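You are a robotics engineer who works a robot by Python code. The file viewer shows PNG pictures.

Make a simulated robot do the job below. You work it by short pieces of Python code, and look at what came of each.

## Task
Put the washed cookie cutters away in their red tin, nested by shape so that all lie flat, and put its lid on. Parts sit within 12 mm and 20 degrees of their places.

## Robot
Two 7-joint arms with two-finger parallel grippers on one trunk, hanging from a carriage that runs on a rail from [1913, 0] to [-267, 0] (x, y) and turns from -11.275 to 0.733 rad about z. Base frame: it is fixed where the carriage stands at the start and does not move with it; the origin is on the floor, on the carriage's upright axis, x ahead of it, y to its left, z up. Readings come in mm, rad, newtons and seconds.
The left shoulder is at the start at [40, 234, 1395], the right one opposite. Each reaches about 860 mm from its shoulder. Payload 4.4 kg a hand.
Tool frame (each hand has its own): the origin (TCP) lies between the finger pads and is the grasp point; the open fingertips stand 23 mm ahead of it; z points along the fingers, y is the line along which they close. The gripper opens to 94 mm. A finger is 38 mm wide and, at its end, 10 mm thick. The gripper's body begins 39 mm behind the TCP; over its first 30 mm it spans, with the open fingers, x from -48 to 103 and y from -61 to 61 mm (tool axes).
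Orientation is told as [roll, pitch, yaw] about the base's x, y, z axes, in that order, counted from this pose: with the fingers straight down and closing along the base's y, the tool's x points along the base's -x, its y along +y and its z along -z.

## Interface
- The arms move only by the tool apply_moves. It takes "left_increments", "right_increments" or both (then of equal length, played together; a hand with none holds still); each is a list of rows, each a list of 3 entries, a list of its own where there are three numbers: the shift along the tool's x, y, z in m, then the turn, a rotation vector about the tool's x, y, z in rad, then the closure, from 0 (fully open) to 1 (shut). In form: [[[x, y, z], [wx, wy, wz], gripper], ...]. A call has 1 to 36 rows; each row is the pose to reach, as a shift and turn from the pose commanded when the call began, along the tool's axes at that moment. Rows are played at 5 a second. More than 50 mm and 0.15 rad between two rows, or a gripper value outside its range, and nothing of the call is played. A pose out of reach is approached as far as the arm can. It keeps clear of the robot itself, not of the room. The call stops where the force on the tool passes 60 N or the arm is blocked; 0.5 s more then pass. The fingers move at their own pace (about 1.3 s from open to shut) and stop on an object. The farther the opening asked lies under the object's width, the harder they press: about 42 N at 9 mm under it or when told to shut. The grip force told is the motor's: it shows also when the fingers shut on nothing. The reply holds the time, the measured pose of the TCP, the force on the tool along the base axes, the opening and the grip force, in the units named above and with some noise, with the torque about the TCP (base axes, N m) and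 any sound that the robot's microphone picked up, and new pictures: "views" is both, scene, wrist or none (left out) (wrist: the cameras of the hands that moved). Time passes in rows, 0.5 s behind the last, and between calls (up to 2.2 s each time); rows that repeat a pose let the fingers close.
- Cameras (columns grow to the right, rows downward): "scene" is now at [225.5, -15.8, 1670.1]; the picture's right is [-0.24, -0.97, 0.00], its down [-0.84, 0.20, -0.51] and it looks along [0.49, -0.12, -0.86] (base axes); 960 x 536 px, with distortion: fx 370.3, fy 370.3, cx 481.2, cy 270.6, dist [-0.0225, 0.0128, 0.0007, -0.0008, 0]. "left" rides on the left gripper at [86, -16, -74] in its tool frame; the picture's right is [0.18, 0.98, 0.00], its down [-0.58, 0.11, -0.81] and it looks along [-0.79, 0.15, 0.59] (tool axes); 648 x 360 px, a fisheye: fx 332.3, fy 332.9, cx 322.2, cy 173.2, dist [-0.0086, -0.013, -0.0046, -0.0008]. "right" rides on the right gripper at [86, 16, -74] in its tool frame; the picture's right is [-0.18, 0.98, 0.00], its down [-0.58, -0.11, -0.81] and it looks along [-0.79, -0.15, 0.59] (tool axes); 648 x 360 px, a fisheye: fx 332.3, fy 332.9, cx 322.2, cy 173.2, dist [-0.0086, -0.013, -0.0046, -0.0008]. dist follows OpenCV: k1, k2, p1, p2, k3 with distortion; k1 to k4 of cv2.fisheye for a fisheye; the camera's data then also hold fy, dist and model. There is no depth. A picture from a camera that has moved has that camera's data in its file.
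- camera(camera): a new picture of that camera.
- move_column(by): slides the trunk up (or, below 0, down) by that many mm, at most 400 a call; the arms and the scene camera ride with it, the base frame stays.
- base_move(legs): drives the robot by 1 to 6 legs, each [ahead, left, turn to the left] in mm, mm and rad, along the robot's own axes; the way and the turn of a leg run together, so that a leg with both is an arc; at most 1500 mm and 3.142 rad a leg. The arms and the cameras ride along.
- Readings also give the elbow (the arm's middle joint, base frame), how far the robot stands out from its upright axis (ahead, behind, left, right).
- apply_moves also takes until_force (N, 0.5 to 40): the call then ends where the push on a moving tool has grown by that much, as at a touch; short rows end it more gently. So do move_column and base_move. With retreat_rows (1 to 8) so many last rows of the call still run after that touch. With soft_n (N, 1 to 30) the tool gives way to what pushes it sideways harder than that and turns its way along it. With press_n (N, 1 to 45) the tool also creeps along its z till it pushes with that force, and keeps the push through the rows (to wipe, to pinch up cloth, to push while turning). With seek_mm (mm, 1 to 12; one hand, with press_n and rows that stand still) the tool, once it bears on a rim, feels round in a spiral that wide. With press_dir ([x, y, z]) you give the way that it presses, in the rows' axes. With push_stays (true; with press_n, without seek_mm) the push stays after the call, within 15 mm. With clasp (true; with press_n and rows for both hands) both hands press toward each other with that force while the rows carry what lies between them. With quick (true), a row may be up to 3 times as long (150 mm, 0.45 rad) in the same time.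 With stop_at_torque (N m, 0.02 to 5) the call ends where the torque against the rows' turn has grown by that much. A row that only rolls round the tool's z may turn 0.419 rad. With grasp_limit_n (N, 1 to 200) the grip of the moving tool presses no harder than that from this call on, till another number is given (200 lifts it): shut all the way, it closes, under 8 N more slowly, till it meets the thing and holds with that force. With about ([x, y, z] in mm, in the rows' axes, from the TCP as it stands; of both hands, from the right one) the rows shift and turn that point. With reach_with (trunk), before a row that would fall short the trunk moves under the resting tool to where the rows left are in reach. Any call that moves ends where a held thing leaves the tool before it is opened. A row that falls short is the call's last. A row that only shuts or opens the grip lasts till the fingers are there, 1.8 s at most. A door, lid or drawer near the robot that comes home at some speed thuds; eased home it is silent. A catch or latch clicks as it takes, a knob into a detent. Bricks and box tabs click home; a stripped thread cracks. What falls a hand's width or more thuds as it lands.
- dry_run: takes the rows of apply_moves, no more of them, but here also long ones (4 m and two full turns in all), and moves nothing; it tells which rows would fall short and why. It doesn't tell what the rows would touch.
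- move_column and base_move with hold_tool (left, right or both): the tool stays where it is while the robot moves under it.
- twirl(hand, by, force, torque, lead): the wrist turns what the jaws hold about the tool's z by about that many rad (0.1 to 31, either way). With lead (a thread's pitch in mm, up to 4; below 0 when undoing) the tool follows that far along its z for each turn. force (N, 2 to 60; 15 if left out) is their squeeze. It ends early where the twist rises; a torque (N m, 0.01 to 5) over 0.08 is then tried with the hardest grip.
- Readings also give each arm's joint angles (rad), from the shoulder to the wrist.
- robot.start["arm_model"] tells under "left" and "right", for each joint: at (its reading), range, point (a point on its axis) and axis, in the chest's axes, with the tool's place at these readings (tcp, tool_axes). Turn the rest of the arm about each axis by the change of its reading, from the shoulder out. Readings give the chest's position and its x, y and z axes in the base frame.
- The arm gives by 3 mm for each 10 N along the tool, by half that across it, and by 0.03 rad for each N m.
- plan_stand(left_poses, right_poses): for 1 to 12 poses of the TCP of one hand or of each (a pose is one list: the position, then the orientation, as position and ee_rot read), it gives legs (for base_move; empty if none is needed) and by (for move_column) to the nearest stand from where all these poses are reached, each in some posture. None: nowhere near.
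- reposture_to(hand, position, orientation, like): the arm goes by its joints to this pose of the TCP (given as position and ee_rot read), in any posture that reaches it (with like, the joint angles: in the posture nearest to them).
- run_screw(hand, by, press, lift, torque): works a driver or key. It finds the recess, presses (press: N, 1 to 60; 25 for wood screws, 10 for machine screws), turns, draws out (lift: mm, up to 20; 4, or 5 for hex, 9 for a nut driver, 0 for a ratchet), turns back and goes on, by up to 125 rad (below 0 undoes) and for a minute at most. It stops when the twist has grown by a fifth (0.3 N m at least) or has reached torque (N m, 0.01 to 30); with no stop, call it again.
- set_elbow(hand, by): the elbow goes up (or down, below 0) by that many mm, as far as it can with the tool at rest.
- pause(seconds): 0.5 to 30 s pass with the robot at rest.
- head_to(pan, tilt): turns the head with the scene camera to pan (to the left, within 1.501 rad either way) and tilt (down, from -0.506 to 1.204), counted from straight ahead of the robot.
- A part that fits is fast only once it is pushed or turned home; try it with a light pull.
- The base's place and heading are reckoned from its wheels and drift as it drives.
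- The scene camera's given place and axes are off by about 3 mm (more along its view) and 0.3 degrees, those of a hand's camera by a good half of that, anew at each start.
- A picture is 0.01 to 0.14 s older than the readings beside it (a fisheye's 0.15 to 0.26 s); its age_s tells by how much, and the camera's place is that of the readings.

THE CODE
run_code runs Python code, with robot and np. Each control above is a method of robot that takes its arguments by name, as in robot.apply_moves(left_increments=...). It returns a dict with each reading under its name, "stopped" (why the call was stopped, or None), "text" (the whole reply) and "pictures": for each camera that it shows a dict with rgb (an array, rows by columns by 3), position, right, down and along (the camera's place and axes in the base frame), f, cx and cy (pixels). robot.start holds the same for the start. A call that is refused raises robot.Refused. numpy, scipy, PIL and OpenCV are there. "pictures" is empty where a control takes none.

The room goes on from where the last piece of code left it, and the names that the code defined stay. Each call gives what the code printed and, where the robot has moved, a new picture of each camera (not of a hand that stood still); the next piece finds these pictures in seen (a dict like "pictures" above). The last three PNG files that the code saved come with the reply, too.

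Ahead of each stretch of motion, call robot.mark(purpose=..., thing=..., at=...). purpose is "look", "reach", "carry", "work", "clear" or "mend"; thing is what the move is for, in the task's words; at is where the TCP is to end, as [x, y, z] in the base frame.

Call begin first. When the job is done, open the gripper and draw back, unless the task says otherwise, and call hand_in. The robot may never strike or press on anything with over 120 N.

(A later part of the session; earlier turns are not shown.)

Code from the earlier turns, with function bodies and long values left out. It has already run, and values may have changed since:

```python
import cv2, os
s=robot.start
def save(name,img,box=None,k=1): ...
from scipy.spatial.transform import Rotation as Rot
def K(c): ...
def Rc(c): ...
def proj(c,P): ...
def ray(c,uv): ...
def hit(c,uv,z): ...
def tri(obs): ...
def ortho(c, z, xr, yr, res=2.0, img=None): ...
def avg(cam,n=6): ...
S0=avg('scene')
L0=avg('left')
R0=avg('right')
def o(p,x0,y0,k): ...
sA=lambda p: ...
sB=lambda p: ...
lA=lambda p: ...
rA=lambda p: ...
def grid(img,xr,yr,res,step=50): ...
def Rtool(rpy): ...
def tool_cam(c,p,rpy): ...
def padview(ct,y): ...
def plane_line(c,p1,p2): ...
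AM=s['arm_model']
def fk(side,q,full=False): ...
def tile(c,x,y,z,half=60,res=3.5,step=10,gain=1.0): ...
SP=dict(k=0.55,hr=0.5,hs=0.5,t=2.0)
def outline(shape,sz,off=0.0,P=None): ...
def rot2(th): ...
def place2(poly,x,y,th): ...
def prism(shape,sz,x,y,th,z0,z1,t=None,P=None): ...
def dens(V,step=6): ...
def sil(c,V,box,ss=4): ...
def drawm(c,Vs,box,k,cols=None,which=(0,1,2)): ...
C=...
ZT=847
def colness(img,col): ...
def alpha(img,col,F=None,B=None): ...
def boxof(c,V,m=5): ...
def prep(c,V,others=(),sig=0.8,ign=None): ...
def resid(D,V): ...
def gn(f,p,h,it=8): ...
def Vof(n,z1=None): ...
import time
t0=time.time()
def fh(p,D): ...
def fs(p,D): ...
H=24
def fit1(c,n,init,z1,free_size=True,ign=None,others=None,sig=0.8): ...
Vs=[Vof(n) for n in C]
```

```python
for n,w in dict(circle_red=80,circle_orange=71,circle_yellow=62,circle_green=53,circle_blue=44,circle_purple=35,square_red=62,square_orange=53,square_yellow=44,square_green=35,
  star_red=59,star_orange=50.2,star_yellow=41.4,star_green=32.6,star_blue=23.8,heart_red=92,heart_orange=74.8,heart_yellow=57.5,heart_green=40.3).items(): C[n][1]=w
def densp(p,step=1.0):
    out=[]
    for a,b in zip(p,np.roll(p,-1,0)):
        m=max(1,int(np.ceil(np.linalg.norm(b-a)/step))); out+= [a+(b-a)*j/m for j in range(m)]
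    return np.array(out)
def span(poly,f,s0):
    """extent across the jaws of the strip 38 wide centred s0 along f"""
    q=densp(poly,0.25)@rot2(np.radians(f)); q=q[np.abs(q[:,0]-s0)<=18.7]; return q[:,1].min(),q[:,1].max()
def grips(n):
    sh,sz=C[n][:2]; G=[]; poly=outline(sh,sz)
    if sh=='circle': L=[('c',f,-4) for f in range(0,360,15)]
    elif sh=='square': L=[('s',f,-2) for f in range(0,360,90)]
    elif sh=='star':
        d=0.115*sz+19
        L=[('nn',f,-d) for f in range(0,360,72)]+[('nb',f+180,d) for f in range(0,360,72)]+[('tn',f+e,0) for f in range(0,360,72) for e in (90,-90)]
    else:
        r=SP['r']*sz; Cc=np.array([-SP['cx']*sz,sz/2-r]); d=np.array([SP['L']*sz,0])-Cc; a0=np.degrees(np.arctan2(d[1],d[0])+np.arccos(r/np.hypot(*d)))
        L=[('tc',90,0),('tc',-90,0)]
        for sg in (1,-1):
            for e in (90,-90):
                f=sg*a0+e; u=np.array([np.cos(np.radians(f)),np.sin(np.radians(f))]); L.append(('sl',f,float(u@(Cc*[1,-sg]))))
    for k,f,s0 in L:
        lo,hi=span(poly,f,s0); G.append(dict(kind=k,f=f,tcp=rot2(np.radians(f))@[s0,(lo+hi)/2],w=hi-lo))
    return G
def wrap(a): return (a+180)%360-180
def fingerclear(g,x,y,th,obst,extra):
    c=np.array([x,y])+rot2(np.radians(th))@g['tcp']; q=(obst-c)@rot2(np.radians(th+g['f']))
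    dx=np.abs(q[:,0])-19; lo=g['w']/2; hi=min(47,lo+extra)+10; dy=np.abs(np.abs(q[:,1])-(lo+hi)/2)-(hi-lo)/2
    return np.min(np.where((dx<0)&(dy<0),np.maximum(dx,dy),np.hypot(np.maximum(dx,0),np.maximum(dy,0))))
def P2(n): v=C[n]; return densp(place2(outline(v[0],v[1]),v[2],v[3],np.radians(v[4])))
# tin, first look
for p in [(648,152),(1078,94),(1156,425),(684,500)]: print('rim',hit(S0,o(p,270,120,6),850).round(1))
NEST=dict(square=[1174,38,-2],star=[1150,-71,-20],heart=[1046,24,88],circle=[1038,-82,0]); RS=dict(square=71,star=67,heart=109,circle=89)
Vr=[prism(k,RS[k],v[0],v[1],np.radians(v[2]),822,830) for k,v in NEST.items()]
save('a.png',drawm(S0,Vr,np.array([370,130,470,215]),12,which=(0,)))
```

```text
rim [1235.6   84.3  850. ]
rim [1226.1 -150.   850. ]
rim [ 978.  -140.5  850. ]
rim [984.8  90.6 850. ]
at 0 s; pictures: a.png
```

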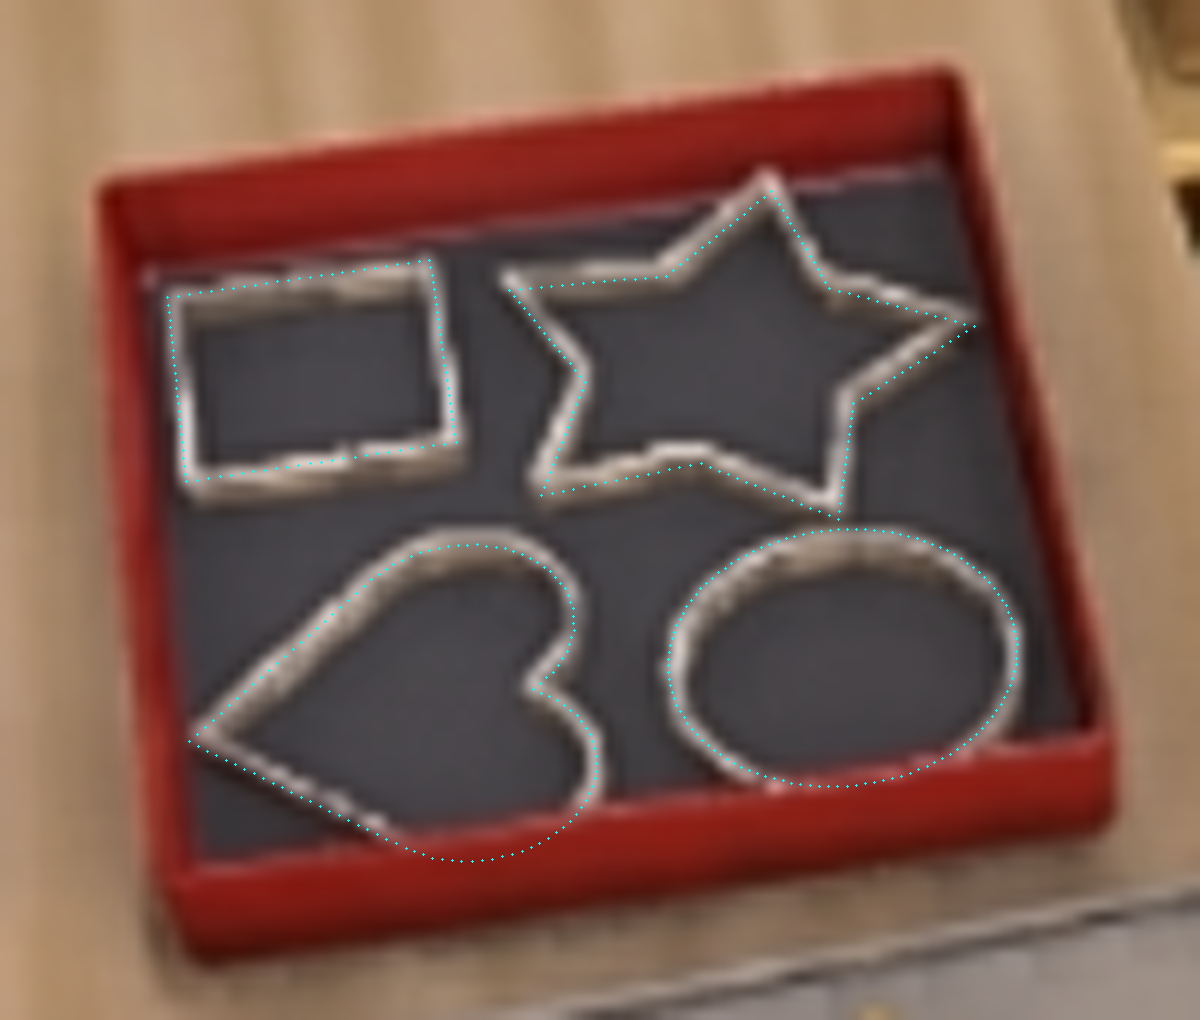

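```python
sC=lambda p:o(p,370,130,12)
for p in [(143,272),(942,162),(192,868),(1078,725)]: print('floor',hit(S0,sC(p),823).round(1))
for p in [(103,188),(955,68),(178,882),(1108,738)]: print('rim',hit(S0,sC(p),853).round(1))
LIM={sd:np.array(AM[sd]['range']) for sd in AM}
def Ryaw(y): return Rtool([0,0,np.radians(y)])
def ik(side,P,R,q0,pull=None,it=60):
    q=np.array(q0,float); lo,hi=LIM[side].T
    for _ in range(it):
        p,Rr,pts,ax=fk(side,q,True)
        e=np.r_[(P-p)/300,Rot.from_matrix(R@Rr.T).as_rotvec()]
        J=np.vstack([np.cross(ax,p-pts).T/300,ax.T])
        if pull is not None:
            y,w=pull; Je=np.zeros(7); Je[:3]=np.cross(ax[:3],pts[3]-pts[:3])[:,1]/300
            J=np.vstack([J,w*Je]); e=np.r_[e,w*(y-pts[3,1])/300]
        d=J.T@np.linalg.solve(J@J.T+1e-4*np.eye(len(e)),e); d*=min(1,0.3/np.abs(d).max())
        q=np.clip(q+d,lo,hi)
        if np.abs(d).max()<1e-4: break
    p,Rr,pts,ax=fk(side,q,True)
    return q,np.linalg.norm(P-p)+300*np.linalg.norm(Rot.from_matrix(R@Rr.T).as_rotvec()),pts[3]
for c_,zc in ((0,1395),(560,1330),(600,1345),(640,1395),(640,1345)):
    print('stand',c_,zc); ch=np.array([c_,0,zc])
    for nm,P in dict(ysq=(356,172,860),rsq=(540,166,860),purple=(612,203,860),purple_hi=(612,203,920),yheart=(675,169,860),gsq=(871,183,860),sqplace=(1174,38,860),heartplace=(1046,24,900),lid=(1135,258,870)).items():
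        if (c_==0)!=(nm=='ysq'): continue
        out=[]
        for ey in (240,290,340):
            q,e,el=ik('left',np.array(P)-ch,Ryaw(0),[0,0.1,-0.2,1.5,0,-1.4,0],(ey,1))
            out.append(f"ey{ey}: e={e:.0f} j1={q[0]:.2f} j4={q[3]:.2f} j6={q[5]:.2f} el={(el+ch).round()}")
        print('  ',nm,' | '.join(out))
```

```text
floor [1230.5   78.5  823. ]
floor [1221.7 -143.   823. ]
floor [1012.4   88.   823. ]
floor [1006.7 -136.5  823. ]
rim [1230.1   82.4  853. ]
rim [1222.8 -149.1  853. ]
rim [981.   88.1 853. ]
rim [ 973.1 -138.5  853. ]
stand 0 1395
   ysq ey240: e=0 j1=-0.09 j4=1.77 j6=-1.67 el=[  36.  240. 1019.] | ey290: e=0 j1=-0.05 j4=1.77 j6=-1.66 el=[  51.  290. 1024.] | ey340: e=0 j1=0.02 j4=1.77 j6=-1.62 el=[  76.  340. 1036.]
stand 560 1330
   rsq ey240: e=52 j1=-1.15 j4=2.38 j6=-1.19 el=[ 270.  240. 1150.] | ey290: e=15 j1=-1.15 j4=2.38 j6=-1.23 el=[ 273.  290. 1153.] | ey340: e=0 j1=-1.11 j4=2.38 j6=-1.28 el=[ 291.  340. 1144.]
   purple ey240: e=0 j1=-1.02 j4=2.42 j6=-1.41 el=[ 298.  240. 1106.] | ey290: e=0 j1=-0.99 j4=2.42 j6=-1.42 el=[ 307.  290. 1101.] | ey340: e=0 j1=-0.95 j4=2.42 j6=-1.43 el=[ 325.  340. 1097.]
   purple_hi ey240: e=65 j1=-1.06 j4=2.51 j6=-1.55 el=[ 288.  240. 1121.] | ey290: e=65 j1=-1.04 j4=2.51 j6=-1.57 el=[ 297.  290. 1115.] | ey340: e=65 j1=-1.00 j4=2.51 j6=-1.59 el=[ 315.  340. 1109.]
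   yheart ey240: e=0 j1=-0.79 j4=2.37 j6=-1.60 el=[ 357.  240. 1044.] | ey290: e=0 j1=-0.74 j4=2.37 j6=-1.62 el=[ 372.  290. 1037.] | ey340: e=0 j1=-0.68 j4=2.37 j6=-1.64 el=[ 396.  340. 1032.]
   gsq ey240: e=0 j1=-0.20 j4=2.07 j6=-1.87 el=[556. 240. 957.] | ey290: e=0 j1=-0.17 j4=2.07 j6=-1.86 el=[568. 290. 960.] | ey340: e=0 j1=-0.11 j4=2.07 j6=-1.82 el=[589. 340. 970.]
   sqplace ey240: e=71 j1=1.17 j4=0.76 j6=-1.11 el=[ 942.  242. 1175.] | ey290: e=212 j1=0.98 j4=0.86 j6=-1.35 el=[ 912.  298. 1131.] | ey340: e=335 j1=0.98 j4=0.99 j6=-1.41 el=[ 899.  353. 1136.]
   heartplace ey240: e=0 j1=0.52 j4=1.47 j6=-1.80 el=[ 805.  240. 1015.] | ey290: e=0 j1=0.72 j4=1.47 j6=-1.65 el=[ 856.  290. 1060.] | ey340: e=102 j1=0.83 j4=1.50 j6=-1.57 el=[ 873.  341. 1095.]
   lid ey240: e=0 j1=0.51 j4=1.20 j6=-1.71 el=[ 809.  240. 1018.] | ey290: e=0 j1=0.52 j4=1.20 j6=-1.69 el=[ 810.  290. 1023.] | ey340: e=0 j1=0.57 j4=1.20 j6=-1.62 el=[ 819.  340. 1043.]
stand 600 1345
   rsq ey240: e=125 j1=-1.15 j4=2.32 j6=-1.04 el=[ 310.  240. 1165.] | ey290: e=85 j1=-1.15 j4=2.31 j6=-1.08 el=[ 314.  290. 1167.] | ey340: e=31 j1=-1.15 j4=2.30 j6=-1.14 el=[ 323.  340. 1173.]
   purple ey240: e=0 j1=-1.12 j4=2.37 j6=-1.25 el=[ 316.  240. 1155.] | ey290: e=0 j1=-1.10 j4=2.37 j6=-1.26 el=[ 324.  290. 1150.] | ey340: e=0 j1=-1.06 j4=2.37 j6=-1.29 el=[ 341.  340. 1143.]
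   purple_hi ey240: e=19 j1=-1.15 j4=2.51 j6=-1.36 el=[ 311.  240. 1164.] | ey290: e=21 j1=-1.15 j4=2.51 j6=-1.38 el=[ 314.  290. 1166.] | ey340: e=30 j1=-1.13 j4=2.51 j6=-1.41 el=[ 327.  340. 1166.]
   yheart ey240: e=0 j1=-0.91 j4=2.35 j6=-1.45 el=[ 363.  240. 1091.] | ey290: e=0 j1=-0.86 j4=2.35 j6=-1.48 el=[ 377.  290. 1082.] | ey340: e=0 j1=-0.80 j4=2.35 j6=-1.50 el=[ 401.  340. 1075.]
   gsq ey240: e=0 j1=-0.32 j4=2.12 j6=-1.80 el=[552. 240. 980.] | ey290: e=0 j1=-0.28 j4=2.12 j6=-1.79 el=[565. 290. 981.] | ey340: e=0 j1=-0.23 j4=2.12 j6=-1.77 el=[586. 340. 988.]
   sqplace ey240: e=0 j1=0.86 j4=0.93 j6=-1.37 el=[ 932.  240. 1108.] | ey290: e=136 j1=0.92 j4=0.99 j6=-1.35 el=[ 939.  295. 1126.] | ey340: e=272 j1=0.92 j4=1.09 j6=-1.40 el=[ 928.  350. 1133.]
   heartplace ey240: e=0 j1=0.40 j4=1.58 j6=-1.83 el=[ 807.  240. 1008.] | ey290: e=0 j1=0.58 j4=1.58 j6=-1.71 el=[ 857.  290. 1043.] | ey340: e=45 j1=1.17 j4=1.61 j6=-1.20 el=[ 970.  336. 1196.]
   lid ey240: e=0 j1=0.38 j4=1.35 j6=-1.74 el=[ 809.  240. 1010.] | ey290: e=0 j1=0.39 j4=1.35 j6=-1.72 el=[ 810.  290. 1015.] | ey340: e=0 j1=0.44 j4=1.35 j6=-1.66 el=[ 818.  340. 1032.]
stand 640 1395
   rsq ey240: e=123 j1=-1.15 j4=2.12 j6=-0.85 el=[ 350.  240. 1215.] | ey290: e=81 j1=-1.15 j4=2.11 j6=-0.90 el=[ 354.  290. 1217.] | ey340: e=21 j1=-1.15 j4=2.10 j6=-0.96 el=[ 363.  340. 1223.]
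   purple ey240: e=1 j1=-1.15 j4=2.18 j6=-1.04 el=[ 351.  240. 1214.] | ey290: e=0 j1=-1.13 j4=2.18 j6=-1.06 el=[ 358.  290. 1209.] | ey340: e=0 j1=-1.09 j4=2.18 j6=-1.08 el=[ 376.  340. 1202.]
   purple_hi ey240: e=84 j1=-1.15 j4=2.39 j6=-1.13 el=[ 351.  240. 1214.] | ey290: e=64 j1=-1.15 j4=2.38 j6=-1.15 el=[ 354.  290. 1216.] | ey340: e=32 j1=-1.15 j4=2.38 j6=-1.18 el=[ 364.  340. 1222.]
   yheart ey240: e=0 j1=-0.98 j4=2.19 j6=-1.23 el=[ 387.  240. 1160.] | ey290: e=0 j1=-0.93 j4=2.19 j6=-1.26 el=[ 400.  290. 1151.] | ey340: e=0 j1=-0.87 j4=2.19 j6=-1.29 el=[ 423.  340. 1142.]
   gsq ey240: e=0 j1=-0.44 j4=2.04 j6=-1.60 el=[ 550.  240. 1043.] | ey290: e=0 j1=-0.40 j4=2.04 j6=-1.60 el=[ 563.  290. 1042.] | ey340: e=0 j1=-0.34 j4=2.04 j6=-1.59 el=[ 585.  340. 1047.]
   sqplace ey240: e=0 j1=0.71 j4=0.97 j6=-1.34 el=[ 936.  240. 1120.] | ey290: e=123 j1=0.82 j4=1.01 j6=-1.29 el=[ 955.  295. 1146.] | ey340: e=261 j1=0.81 j4=1.11 j6=-1.36 el=[ 944.  350. 1154.]
   heartplace ey240: e=0 j1=0.27 j4=1.58 j6=-1.73 el=[ 802.  240. 1039.] | ey290: e=0 j1=0.45 j4=1.58 j6=-1.64 el=[ 856.  290. 1068.] | ey340: e=49 j1=0.62 j4=1.61 j6=-1.53 el=[ 898.  336. 1106.]
   lid ey240: e=0 j1=0.27 j4=1.37 j6=-1.64 el=[ 809.  240. 1042.] | ey290: e=0 j1=0.27 j4=1.37 j6=-1.62 el=[ 810.  290. 1047.] | ey340: e=0 j1=0.32 j4=1.37 j6=-1.57 el=[ 820.  340. 1063.]
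stand 640 1345
   rsq ey240: e=219 j1=-1.15 j4=2.32 j6=-0.92 el=[ 350.  240. 1165.] | ey290: e=174 j1=-1.15 j4=2.29 j6=-0.97 el=[ 354.  290. 1167.] | ey340: e=112 j1=-1.15 j4=2.27 j6=-1.03 el=[ 363.  340. 1173.]
   purple ey240: e=71 j1=-1.15 j4=2.35 j6=-1.12 el=[ 351.  240. 1164.] | ey290: e=51 j1=-1.15 j4=2.35 j6=-1.14 el=[ 354.  290. 1166.] | ey340: e=18 j1=-1.15 j4=2.35 j6=-1.16 el=[ 364.  340. 1172.]
   purple_hi ey240: e=119 j1=-1.15 j4=2.51 j6=-1.22 el=[ 351.  240. 1164.] | ey290: e=103 j1=-1.15 j4=2.51 j6=-1.24 el=[ 354.  290. 1166.] | ey340: e=77 j1=-1.15 j4=2.51 j6=-1.27 el=[ 364.  340. 1172.]
   yheart ey240: e=0 j1=-1.03 j4=2.35 j6=-1.34 el=[ 374.  240. 1127.] | ey290: e=0 j1=-0.99 j4=2.35 j6=-1.37 el=[ 386.  290. 1117.] | ey340: e=0 j1=-0.93 j4=2.35 j6=-1.40 el=[ 409.  340. 1107.]
   gsq ey240: e=0 j1=-0.43 j4=2.19 j6=-1.76 el=[550. 240. 992.] | ey290: e=0 j1=-0.40 j4=2.19 j6=-1.76 el=[563. 290. 992.] | ey340: e=0 j1=-0.35 j4=2.19 j6=-1.74 el=[585. 340. 997.]
   sqplace ey240: e=0 j1=0.63 j4=1.15 j6=-1.55 el=[ 919.  240. 1055.] | ey290: e=41 j1=0.85 j4=1.16 j6=-1.39 el=[ 964.  291. 1105.] | ey340: e=196 j1=0.87 j4=1.22 j6=-1.42 el=[ 957.  347. 1118.]
   heartplace ey240: e=0 j1=0.29 j4=1.71 j6=-1.88 el=[811. 240. 993.] | ey290: e=0 j1=0.46 j4=1.71 j6=-1.78 el=[ 861.  290. 1020.] | ey340: e=17 j1=0.95 j4=1.71 j6=-1.41 el=[ 973.  341. 1135.]
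   lid ey240: e=0 j1=0.27 j4=1.51 j6=-1.79 el=[811. 240. 993.] | ey290: e=0 j1=0.28 j4=1.51 j6=-1.77 el=[811. 290. 997.] | ey340: e=0 j1=0.31 j4=1.51 j6=-1.72 el=[ 819.  340. 1012.]
at 0 s; pictures: none, as the robot has not moved
```

```python
ch=np.array(s['chest position']); q0=np.array(s['left_joint angles'])
for yaw in (40.8,-49.2):
    f=np.array([np.cos(np.radians(yaw)),np.sin(np.radians(yaw)),0])
    P=np.array([354,173,905.])-20*f
    q1,e,el=ik('left',P-ch,Ryaw(yaw),[0,0.1,-0.3,1.7,0.1,-1.6,0],(270,1))
    print(yaw,q1.round(2),round(e,1))
    for t in np.linspace(0,1,9):
        p,R_,pts,_=fk('left',q0+(q1-q0)*t,True); print('   ',(p+ch).round(),(pts[3]+ch).round(),np.degrees(np.arccos(-R_[2,2])).round(1))
# grip clearances in the planned order
ORDER=['square_yellow','square_green','heart_yellow','heart_orange','circle_purple',
 'circle_blue','circle_green','circle_yellow','circle_orange','circle_red','heart_green','heart_red','square_orange','square_red','star_blue','star_green','star_yellow','star_orange','star_red']
NEST=dict(square=[1175,38,-2],star=[1153,-70.5,-20],heart=[1048,23,88],circle=[1038,-82,0])
TIN=dict(x=1102,y=-29.5,th=-2,a=246,b=225)
def tinpoly(): a,b=TIN['a']/2,TIN['b']/2; return densp(place2(np.array([[a,b],[-a,b],[-a,-b],[a,-b]]),TIN['x'],TIN['y'],np.radians(TIN['th'])))
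def options(n,done,prnt=True):
    v=C[n]; sh=v[0]; ob=[P2(k) for k in C if k not in done and k!=n]; ob=np.vstack(ob) if ob else np.array([[0,0.]])
    ob2=[tinpoly()]+[densp(place2(outline(C[k][0],C[k][1]),*NEST[C[k][0]][:2],np.radians(NEST[C[k][0]][2]))) for k in done if C[k][0]!=sh]; ob2=np.vstack(ob2)
    sym=dict(circle=range(0,360,15),square=range(0,360,90),star=range(0,360,72),heart=[0])[sh]; out=[]
    for g in grips(n):
        if g['w']>88: continue
        c1=fingerclear(g,v[2],v[3],v[4],ob,5); y1=wrap(v[4]+g['f'])
        for sy in sym:
            N=NEST[sh]; c2=fingerclear(g,N[0],N[1],N[2]+sy,ob2,3); y2=wrap(N[2]+sy+g['f'])
            cost=abs(y1)*0.3+abs(y2)*0.4+abs(y1-y2)*0.3+25*max(0,4-c1)+25*max(0,4-c2)+(25 if g['kind']=='nb' else 0)
            out.append((cost,g,sy,y1,y2,c1,c2))
    out.sort(key=lambda r:r[0])
    if prnt:
        print(n,' | '.join(f"{r[1]['kind']} w{r[1]['w']:.0f} pick {r[3]:.0f} ({r[5]:.0f}) place {r[4]:.0f} ({r[6]:.0f})" for r in out[:4]))
    return out
for i,n in enumerate(ORDER): options(n,ORDER[:i])
```

```text
40.8 [-0.09  0.12 -0.32  1.94  0.09 -1.81  1.07] 0.0
    [ 577.  254. 1115.] [ 297.  374. 1159.] 0.0
    [ 556.  236. 1076.] [ 273.  361. 1130.] 0.1
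    [ 531.  220. 1040.] [ 247.  348. 1103.] 0.1
    [ 503.  205. 1008.] [ 217.  335. 1080.] 0.1
    [473. 192. 980.] [ 184.  322. 1060.] 0.3
    [441. 181. 956.] [ 149.  309. 1044.] 0.5
    [408. 172. 935.] [ 112.  296. 1032.] 0.6
    [374. 165. 918.] [  73.  283. 1024.] 0.4
code14:9: RuntimeWarning: invalid value encountered in arccos
  p,R_,pts,_=fk('left',q0+(q1-q0)*t,True); print('   ',(p+ch).round(),(pts[3]+ch).round(),np.degrees(np.arccos(-R_[2,2])).round(1))
    [339. 160. 905.] [  34.  270. 1021.] nan
-49.2 [-0.11  0.11 -0.23  1.94  0.09 -1.81 -0.6 ] 0.0
    [ 577.  254. 1115.] [ 297.  374. 1159.] 0.0
    [ 556.  238. 1077.] [ 273.  361. 1130.] 0.3
    [ 532.  224. 1042.] [ 246.  348. 1103.] 0.7
    [ 505.  212. 1011.] [ 215.  335. 1079.] 1.1
    [476. 202. 983.] [ 181.  322. 1059.] 1.5
    [445. 195. 959.] [ 145.  309. 1043.] 1.6
    [411. 190. 937.] [ 107.  296. 1031.] 1.4
    [377. 188. 919.] [  68.  283. 1024.] 0.9
    [341. 188. 905.] [  28.  269. 1021.] nan
square_yellow s w44 pick 41 (104) place -2 (7) | s w44 pick -49 (106) place -2 (7) | s w44 pick 41 (104) place 88 (17) | s w44 pick -49 (106) place -92 (17)
square_green s w35 pick -18 (38) place -2 (12) | s w35 pick 72 (44) place -2 (12) | s w35 pick 72 (44) place 88 (22) | s w35 pick -18 (38) place -92 (21)
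heart_yellow sl w51 pick -69 (5) place 45 (21) | sl w51 pick 17 (19) place 131 (20) | sl w51 pick -163 (19) place -49 (20) | sl w51 pick 111 (5) place -135 (21)
heart_orange tc w69 pick -24 (15) place -2 (8) | sl w66 pick 23 (8) place 45 (16) | sl w66 pick -71 (48) place -49 (13) | sl w66 pick 109 (48) place 131 (13)
circle_purple c w35 pick 0 (7) place 0 (27) | c w35 pick 15 (13) place 0 (27) | c w35 pick 0 (7) place 15 (22) | c w35 pick 0 (7) place -15 (25)
circle_blue c w44 pick 0 (20) place 0 (22) | c w44 pick 15 (18) place 0 (22) | c w44 pick -15 (14) place 0 (22) | c w44 pick 0 (20) place 15 (18)
circle_green c w53 pick 0 (6) place 0 (18) | c w53 pick -15 (5) place 0 (18) | c w53 pick 0 (6) place 15 (13) | c w53 pick 0 (6) place -15 (16)
circle_yellow c w62 pick 0 (8) place 0 (13) | c w62 pick 15 (7) place 0 (13) | c w62 pick -15 (6) place 0 (13) | c w62 pick 0 (8) place 15 (9)
circle_orange c w71 pick 0 (50) place 0 (9) | c w71 pick 15 (46) place 0 (9) | c w71 pick -15 (49) place 0 (9) | c w71 pick 0 (50) place 15 (5)
circle_red c w80 pick -15 (4) place 0 (4) | c w80 pick 30 (5) place 0 (4) | c w80 pick -15 (4) place -30 (4) | c w80 pick 45 (11) place 0 (4)
heart_green tc w37 pick 88 (13) place -2 (27) | sl w35 pick 41 (10) place -49 (27) | sl w35 pick 136 (16) place 45 (27) | sl w35 pick -44 (16) place -135 (27)
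heart_red sl w81 pick -40 (11) place -49 (5) | sl w81 pick 54 (35) place 45 (10) | sl w81 pick -126 (35) place -135 (10) | sl w81 pick 140 (11) place 131 (5)
square_orange s w53 pick -35 (8) place -2 (3) | s w53 pick 55 (32) place -2 (3) | s w53 pick 55 (32) place 88 (13) | s w53 pick -35 (8) place -92 (13)
square_red s w62 pick 57 (123) place 88 (8) | s w62 pick -33 (143) place -92 (8) | s w62 pick -33 (143) place 88 (8) | s w62 pick -123 (125) place -92 (8)
star_blue tn w43 pick -9 (9) place -2 (37) | nn w28 pick -27 (21) place -20 (27) | tn w43 pick 27 (9) place 34 (36) | tn w43 pick -45 (9) place -38 (34)
star_green tn w59 pick -37 (101) place -2 (28) | tn w59 pick 35 (102) place -2 (28) | tn w59 pick -1 (124) place 34 (30) | nn w38 pick 17 (139) place -20 (25)
star_yellow tn w73 pick 16 (16) place -2 (19) | nn w49 pick -2 (7) place -20 (23) | tn w73 pick -20 (36) place -38 (23) | tn w73 pick -56 (7) place -2 (19)
star_orange tn w86 pick -35 (8) place -2 (10) | tn w86 pick 1 (28) place 34 (18) | tn w86 pick 37 (44) place -2 (10) | nn w59 pick 19 (18) place -20 (21)
star_red nn w69 pick -5 (629) place -20 (19) | nn w69 pick -5 (629) place 52 (9) | nb w69 pick 31 (650) place 16 (13) | nn w69 pick 67 (615) place 52 (9)
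at 0 s; pictures: none, as the robot has not moved
```

```python
yaw=40.8; f=np.array([np.cos(np.radians(yaw)),np.sin(np.radians(yaw)),0]); P=np.array([354,173,905.])-22*f
q1,e,el=ik('left',P-ch,Ryaw(yaw),[0,0.1,-0.3,1.7,0.1,-1.6,0],(270,1))
robot.mark(purpose='reach',thing='yellow square cutter',at=[354,173,855])
r=robot.reposture_to(hand='left',position=P.tolist(),orientation=[0,0,float(np.radians(yaw))],like=q1.tolist())
print(P,q1.round(3)); print(r['text'])
last=r
L1=avg('left',3)
ct=tool_cam(L1,r['left_position'],r['left_ee_rot']); print(ct['position'],ct['along'],ct['right'])
save('a.png',drawm(L1,[Vof(n,ZT-(3 if n=='square_yellow' else 0)) for n in C],np.array([0,0,648,360]),2,which=(0,)))
```

```text
[337.34610878 158.62474671 905.        ] [-0.096  0.122 -0.326  1.938  0.086 -1.807  1.07 ]
time: 2.4
left_position: [336.6, 158.1, 905.0]
left_ee_rot: [-0.006, -0.003, 0.714]
left_contact_force: [-0.3, 0.3, -0.3]
left_ft_torque: [-0.01, -0.02, -0.04]
left_gripper_width: 94.2
left_grasp_force: 0.1
left_joint angles: [-0.105, 0.108, -0.314, 1.941, 0.073, -1.801, 1.056]
left_elbow: [30.8, 265.0, 1020.6]
right_position: [395.4, -211.6, 1142.1]
right_ee_rot: [0.001, 0.001, 0.001]
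right_contact_force: [-0.1, -0.6, 0.1]
right_ft_torque: [0.01, -0.02, 0.01]
right_gripper_width: 94.1
right_grasp_force: 0.1
right_joint angles: [0.834, 0.834, -0.981, 2.227, -1.953, 1.848, -1.95]
right_elbow: [252.7, -494.5, 1226.6]
trunk travel left (down, up): [-612.0, 158.0]
robot x, y, heading: [2.3, -0.4, -0.004]
stands out: [446.0, 94.0, 328.0, 574.0]
chest position: [-0.6, -0.6, 1395.7]
chest axes: [[1.0, 0.0, -0.0001], [0.0, 1.0, -0.0001], [0.0001, 0.0001, 1.0]]
head pan, tilt: [-0.237, 1.037]
[ 86.30163345 -17.39396926 -75.5562418 ] [-0.7918021   0.14696927  0.5928736 ] [ 0.18213803  0.98331881 -0.00057961]
at 3 s; pictures: scene, left, a.png
```

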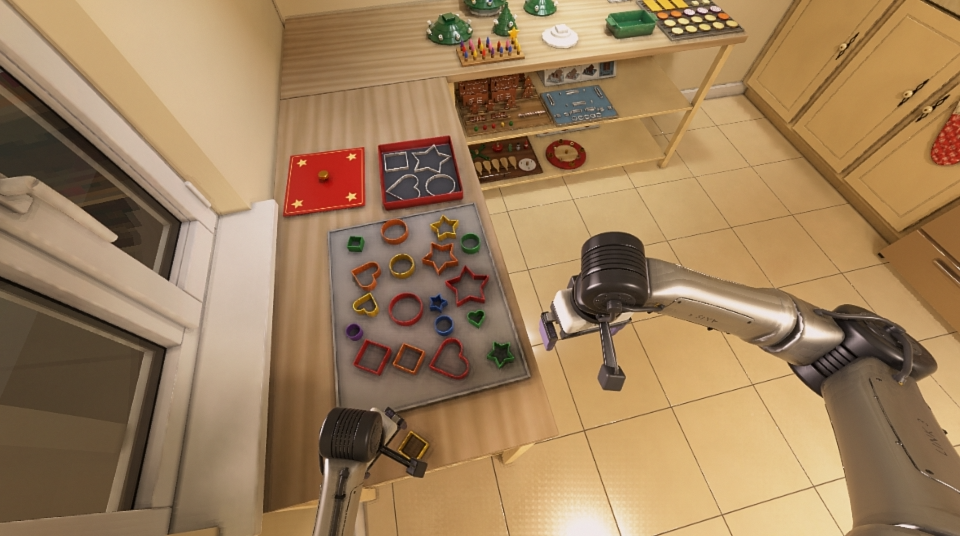

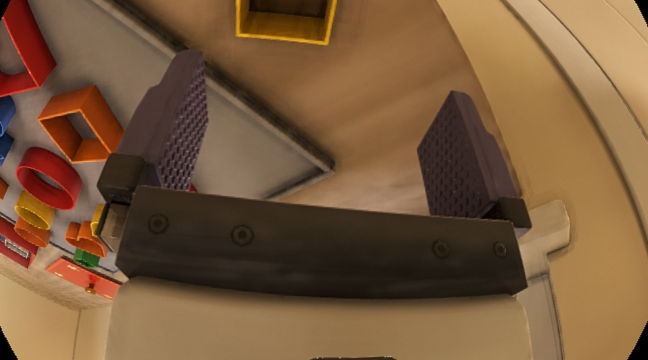

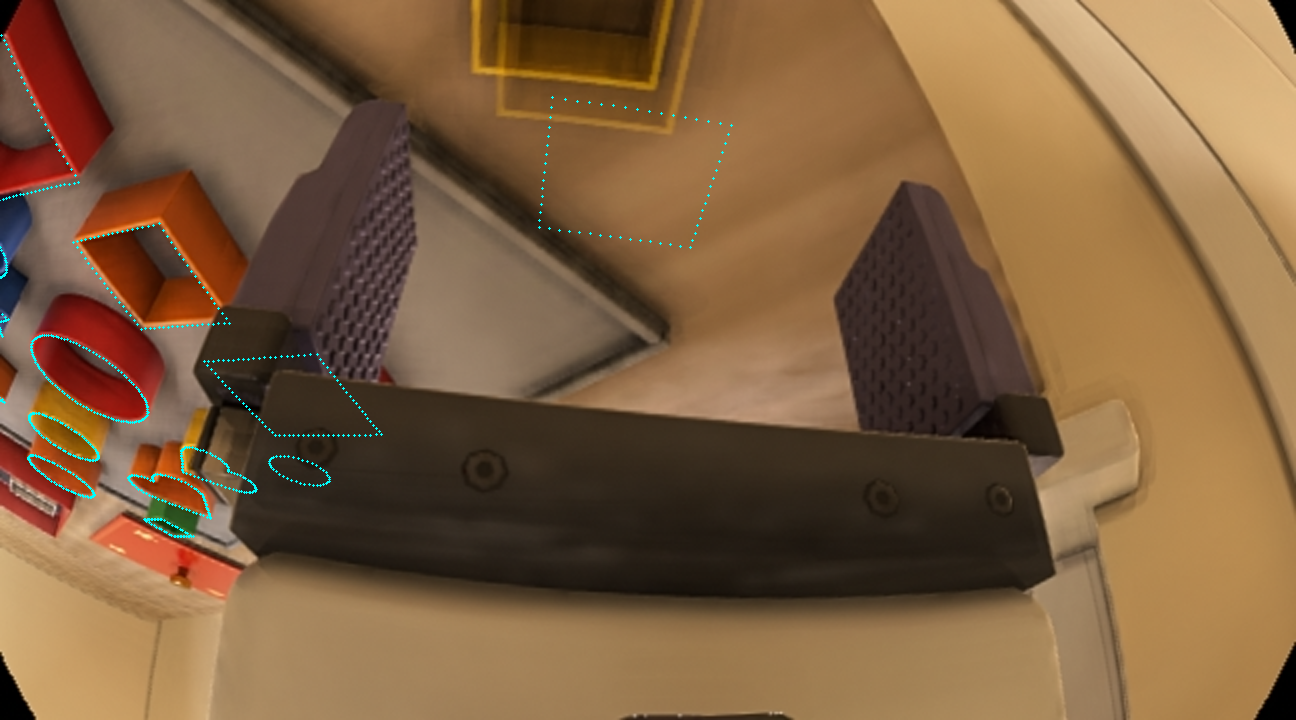

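```python
S1=avg('scene',4); L1=avg('left',4)
save('a.png',np.hstack([cv2.resize(S0['rgb'][390:500,320:470],None,fx=4.5,fy=4.5,interpolation=cv2.INTER_CUBIC),cv2.resize(S1['rgb'][390:500,320:470],None,fx=4.5,fy=4.5,interpolation=cv2.INTER_CUBIC)]))
save('b.png',L1['rgb'],(180,0,420,100),5)
print(hit(S1,[413,446],844), L1['position'], seen['left']['position'])
```

```text
[330.99420676 101.08247976 844.        ] [282.3  88.6 980.4] [282.3  88.6 980.4]
at 3 s; pictures: a.png, b.png
```

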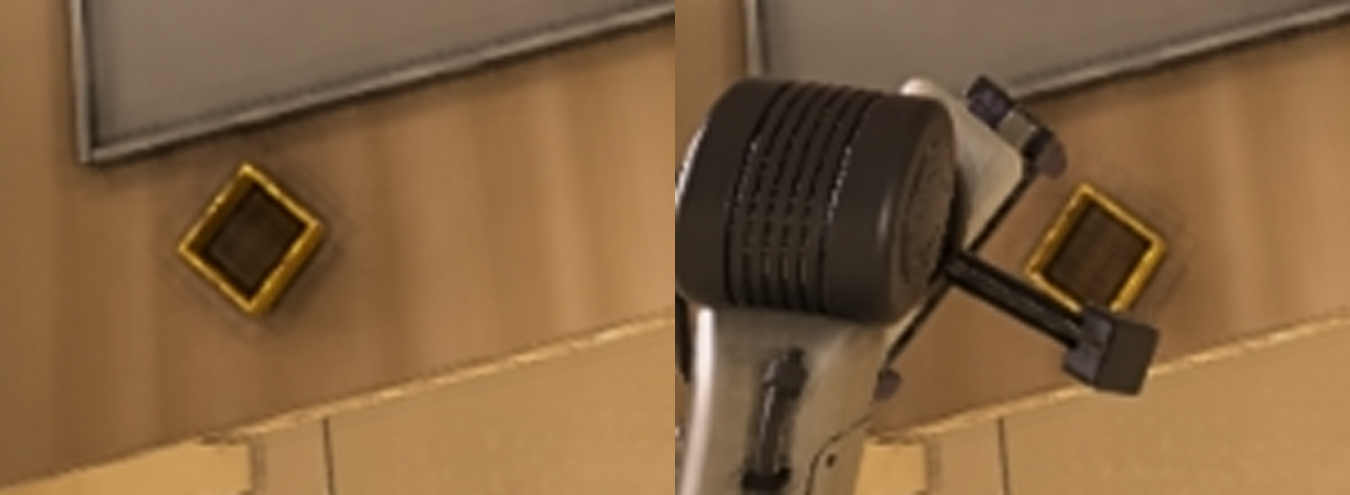

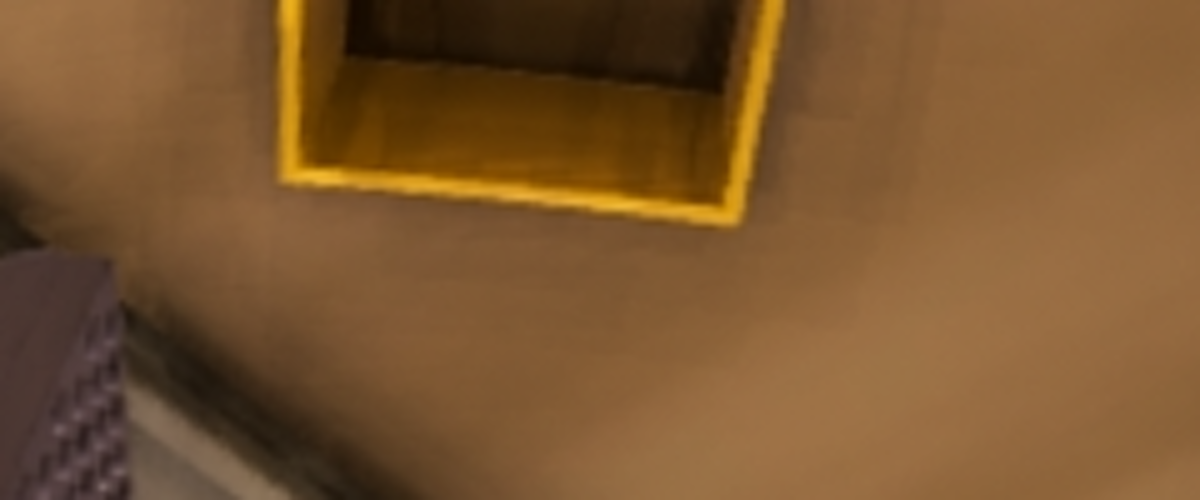

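```python
sD=lambda p:(S1,o((p[0]-675,p[1]),320,390,4.5)); lD=lambda p:(L1,o(p,180,0,5))
print(S1['position'],S1['along'],S0['position'],S0['along'])
for a,b in (((1086,185),(279,183)),((1027,271),(740,225))):
    print('scene',hit(*sD(a),844).round(1),'left',hit(*lD(b),844).round(1),tri([sD(a),lD(b)]))
print(hit(*sD((1168,244)),844).round(1))
print('tray corner',tri([(S0,o((762,500),150,300,4)),(L1,o((664,343),0,0,2))]))
S2=avg('scene',1); L2=avg('left',1)
save('a.png',S2['rgb'],(320,390,470,500),6); save('b.png',L2['rgb'],None,2)
```

```text
[ 225.5  -15.8 1670.4] [ 0.4949 -0.1199 -0.8606] [ 225.5  -15.8 1670.1] [ 0.4949 -0.1199 -0.8606]
scene [360.7 101.  844. ] left [363.2 123.2 844. ] (array([355.5622139 , 108.82440664, 860.24503786]), [array([-4.8,  2.5]), array([-20.9, -12.1])])
scene [331.1 132.  844. ] left [333.2 155.2 844. ] (array([319.84847374, 127.15488381, 893.18487132]), [array([-1.8,  3.4]), array([-21.3,  -0. ])])
[327.3  68.5 844. ]
tray corner (array([407.53634956, 250.16315376, 828.56848056]), [array([-1. ,  1.6]), array([-4.5, -0. ])])
at 3 s; pictures: a.png, b.png
```

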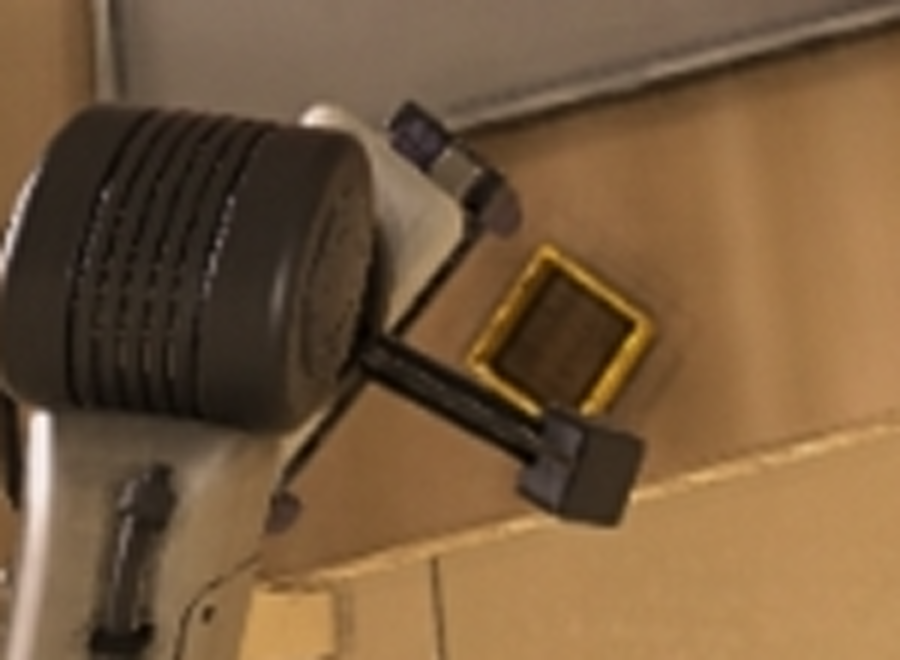

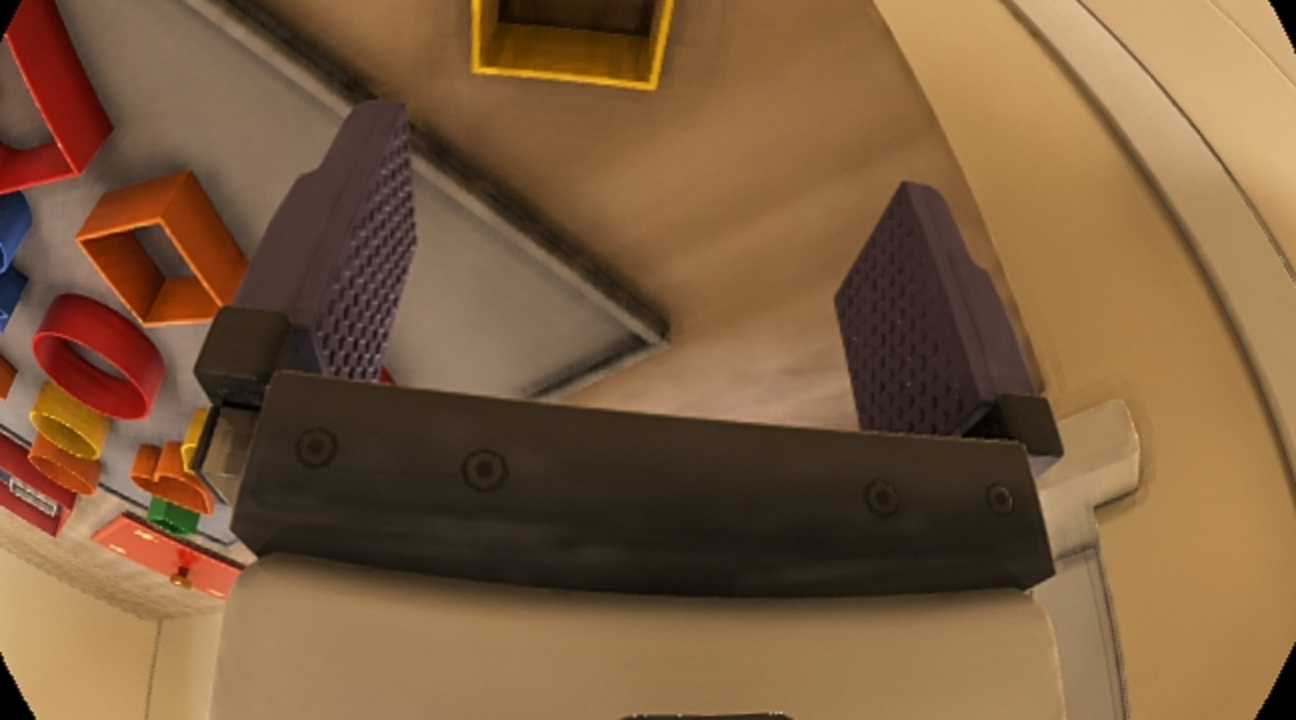

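```python
CMD={'left':dict(p=P.copy(),R=Ryaw(40.8),yaw=40.8,g=0.0),
     'right':dict(p=np.array([395.4,-211.5,1142.1]),R=Ryaw(0),yaw=0.0,g=0.0)}
def gw(w): return float(np.clip(1-w/94.2,0,1))
def fwd(yaw): return np.array([np.cos(np.radians(yaw)),np.sin(np.radians(yaw)),0])
def smooth(t): t=np.clip(t,0,1); return t*t*(3-2*t)
def curve(pts,rad):
    pts=[np.array(p,float) for p in pts]; out=[pts[0]]
    for i in range(1,len(pts)-1):
        a,b,c=pts[i-1:i+2]; la,lc=np.linalg.norm(a-b),np.linalg.norm(c-b); r=rad[i-1]
        r1,r2=(r,r) if np.isscalar(r) else r
        A=b+(a-b)/la*min(r1,la*(1 if i==1 else .5)); B=b+(c-b)/lc*min(r2,lc*(1 if i==len(pts)-2 else .5))
        for t in np.linspace(0,1,25): out.append((1-t)**2*A+2*t*(1-t)*b+t*t*B)
    out.append(pts[-1]); out=np.array(out); d=np.r_[0,np.cumsum(np.linalg.norm(np.diff(out,axis=0),axis=1)+1e-9)]
    ss=np.linspace(0,d[-1],400); return np.c_[[np.interp(ss,d,out[:,k]) for k in range(3)]].T,ss
def traj(side,pts,yaw=None,w=None,rad=None,v=220,acc=350,ywin=None,wwin=None,vend=None):
    """poses at 5 Hz along a rounded polyline; ywin/wwin: (mm after start, mm before end) in which yaw/opening change"""
    c=CMD[side]; X,ss=curve([c['p']]+list(pts),rad or [40]*len(pts)); L=ss[-1]; ds=ss[1]
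    y0=c['yaw']; y1=y0 if yaw is None else yaw; a,b=ywin or (0,0)
    Y=y0+(y1-y0)*smooth((ss-a)/max(L-a-b,1e-6))
    g0=c['g']; g1=g0 if w is None else gw(w); a,b=wwin or (0,0); G=g0+(g1-g0)*np.clip((ss-a)/max(L-a-b,1e-6),0,1)
    T=np.gradient(X,ds,axis=0); kap=np.linalg.norm(np.gradient(T,ds,axis=0),axis=1)
    vm=np.minimum(v,np.sqrt(acc/np.maximum(kap,1e-6))); vm=np.minimum(vm,38/np.maximum(np.abs(np.gradient(Y,ds)),1e-6)); vm=np.maximum(vm,3)
    if vend: vm=np.where(ss>L-vend[0],np.minimum(vm,vend[1]),vm)
    vm[0]=vm[-1]=0
    for i in range(1,len(ss)): vm[i]=min(vm[i],np.sqrt(vm[i-1]**2+2*acc*ds))
    for i in range(len(ss)-2,-1,-1): vm[i]=min(vm[i],np.sqrt(vm[i+1]**2+2*acc*0.7*ds))
    t=np.r_[0,np.cumsum(2*ds/(vm[1:]+vm[:-1]))]; n=max(1,int(np.ceil(t[-1]/0.2))); tt=np.arange(1,n+1)/n*t[-1]
    return [(np.array([np.interp(u,t,X[:,k]) for k in range(3)]),float(np.interp(u,t,Y)),float(np.interp(u,t,G))) for u in tt]
def rows_of(side,T):
    c=CMD[side]
    return [[(c['R'].T@(p-c['p'])/1000).tolist(),Rot.from_matrix(c['R'].T@Ryaw(y)).as_rotvec().tolist(),g] for p,y,g in T]
LOG=[]
def brief(r,side):
    print(f"t={r['time']} {side} p={r[side+'_position']} rot={r[side+'_ee_rot']} F={r[side+'_contact_force']} w={r[side+'_gripper_width']} gf={r[side+'_grasp_force']} el={r[side+'_elbow']} q={np.round(r[side+'_joint angles'],2).tolist()} chest={r['chest position']} stop={r['stopped']}")
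    known=set(s.keys())
    for ln in r['text'].split('\n'):
        if ln.split(':')[0] not in known: print('   >>',ln)
def play(side,T,**kw):
    global last
    r=robot.apply_moves(**{side+'_increments':rows_of(side,T)},**kw); last=r
    p,y,g=T[-1]; c=CMD[side]
    if r['stopped']:
        c.update(p=np.array(r[side+'_position'],float),R=Rtool(r[side+'_ee_rot']),g=g); yy=np.degrees(r[side+'_ee_rot'][2]); c['yaw']=y+wrap(yy-y)
    else: c.update(p=np.array(p,float),R=Ryaw(y),yaw=y,g=g)
    brief(r,side); print('   cmd',np.round(p,1),round(y,1),'rows',len(T)); LOG.append((side,T,{k:v for k,v in r.items() if k!='pictures'}))
    return r
C['square_yellow'][2:5]=[330,101,42]
robot.mark(purpose='mend',thing='yellow square cutter',at=[330,101,855])
T=traj('left',[np.array([330,101,890.])-22*fwd(42)],yaw=42,w=72)
r=play('left',T)
L2=avg('left',3); S2=avg('scene',2)
save('a.png',drawm(L2,[Vof(n,ZT-(3 if n=='square_yellow' else 0)) for n in C],np.array([0,0,648,360]),2,which=(0,)))
```

```text
t=4.3 left p=[314.0, 85.5, 889.4] rot=[-0.004, -0.002, 0.729] F=[-0.6, 1.4, -0.4] w=72.5 gf=0.1 el=[17.6, 220.6, 1019.4] q=[-0.14, -0.0, -0.44, 1.89, -0.06, -1.76, 1.15] chest=[-0.5, -0.5, 1395.7] stop=None
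   >> left joints allow a turn about the tool's z of: [5.76, -0.524]
   cmd [313.7  86.3 890. ] 42.0 rows 6
at 4 s; pictures: scene, left, a.png
```

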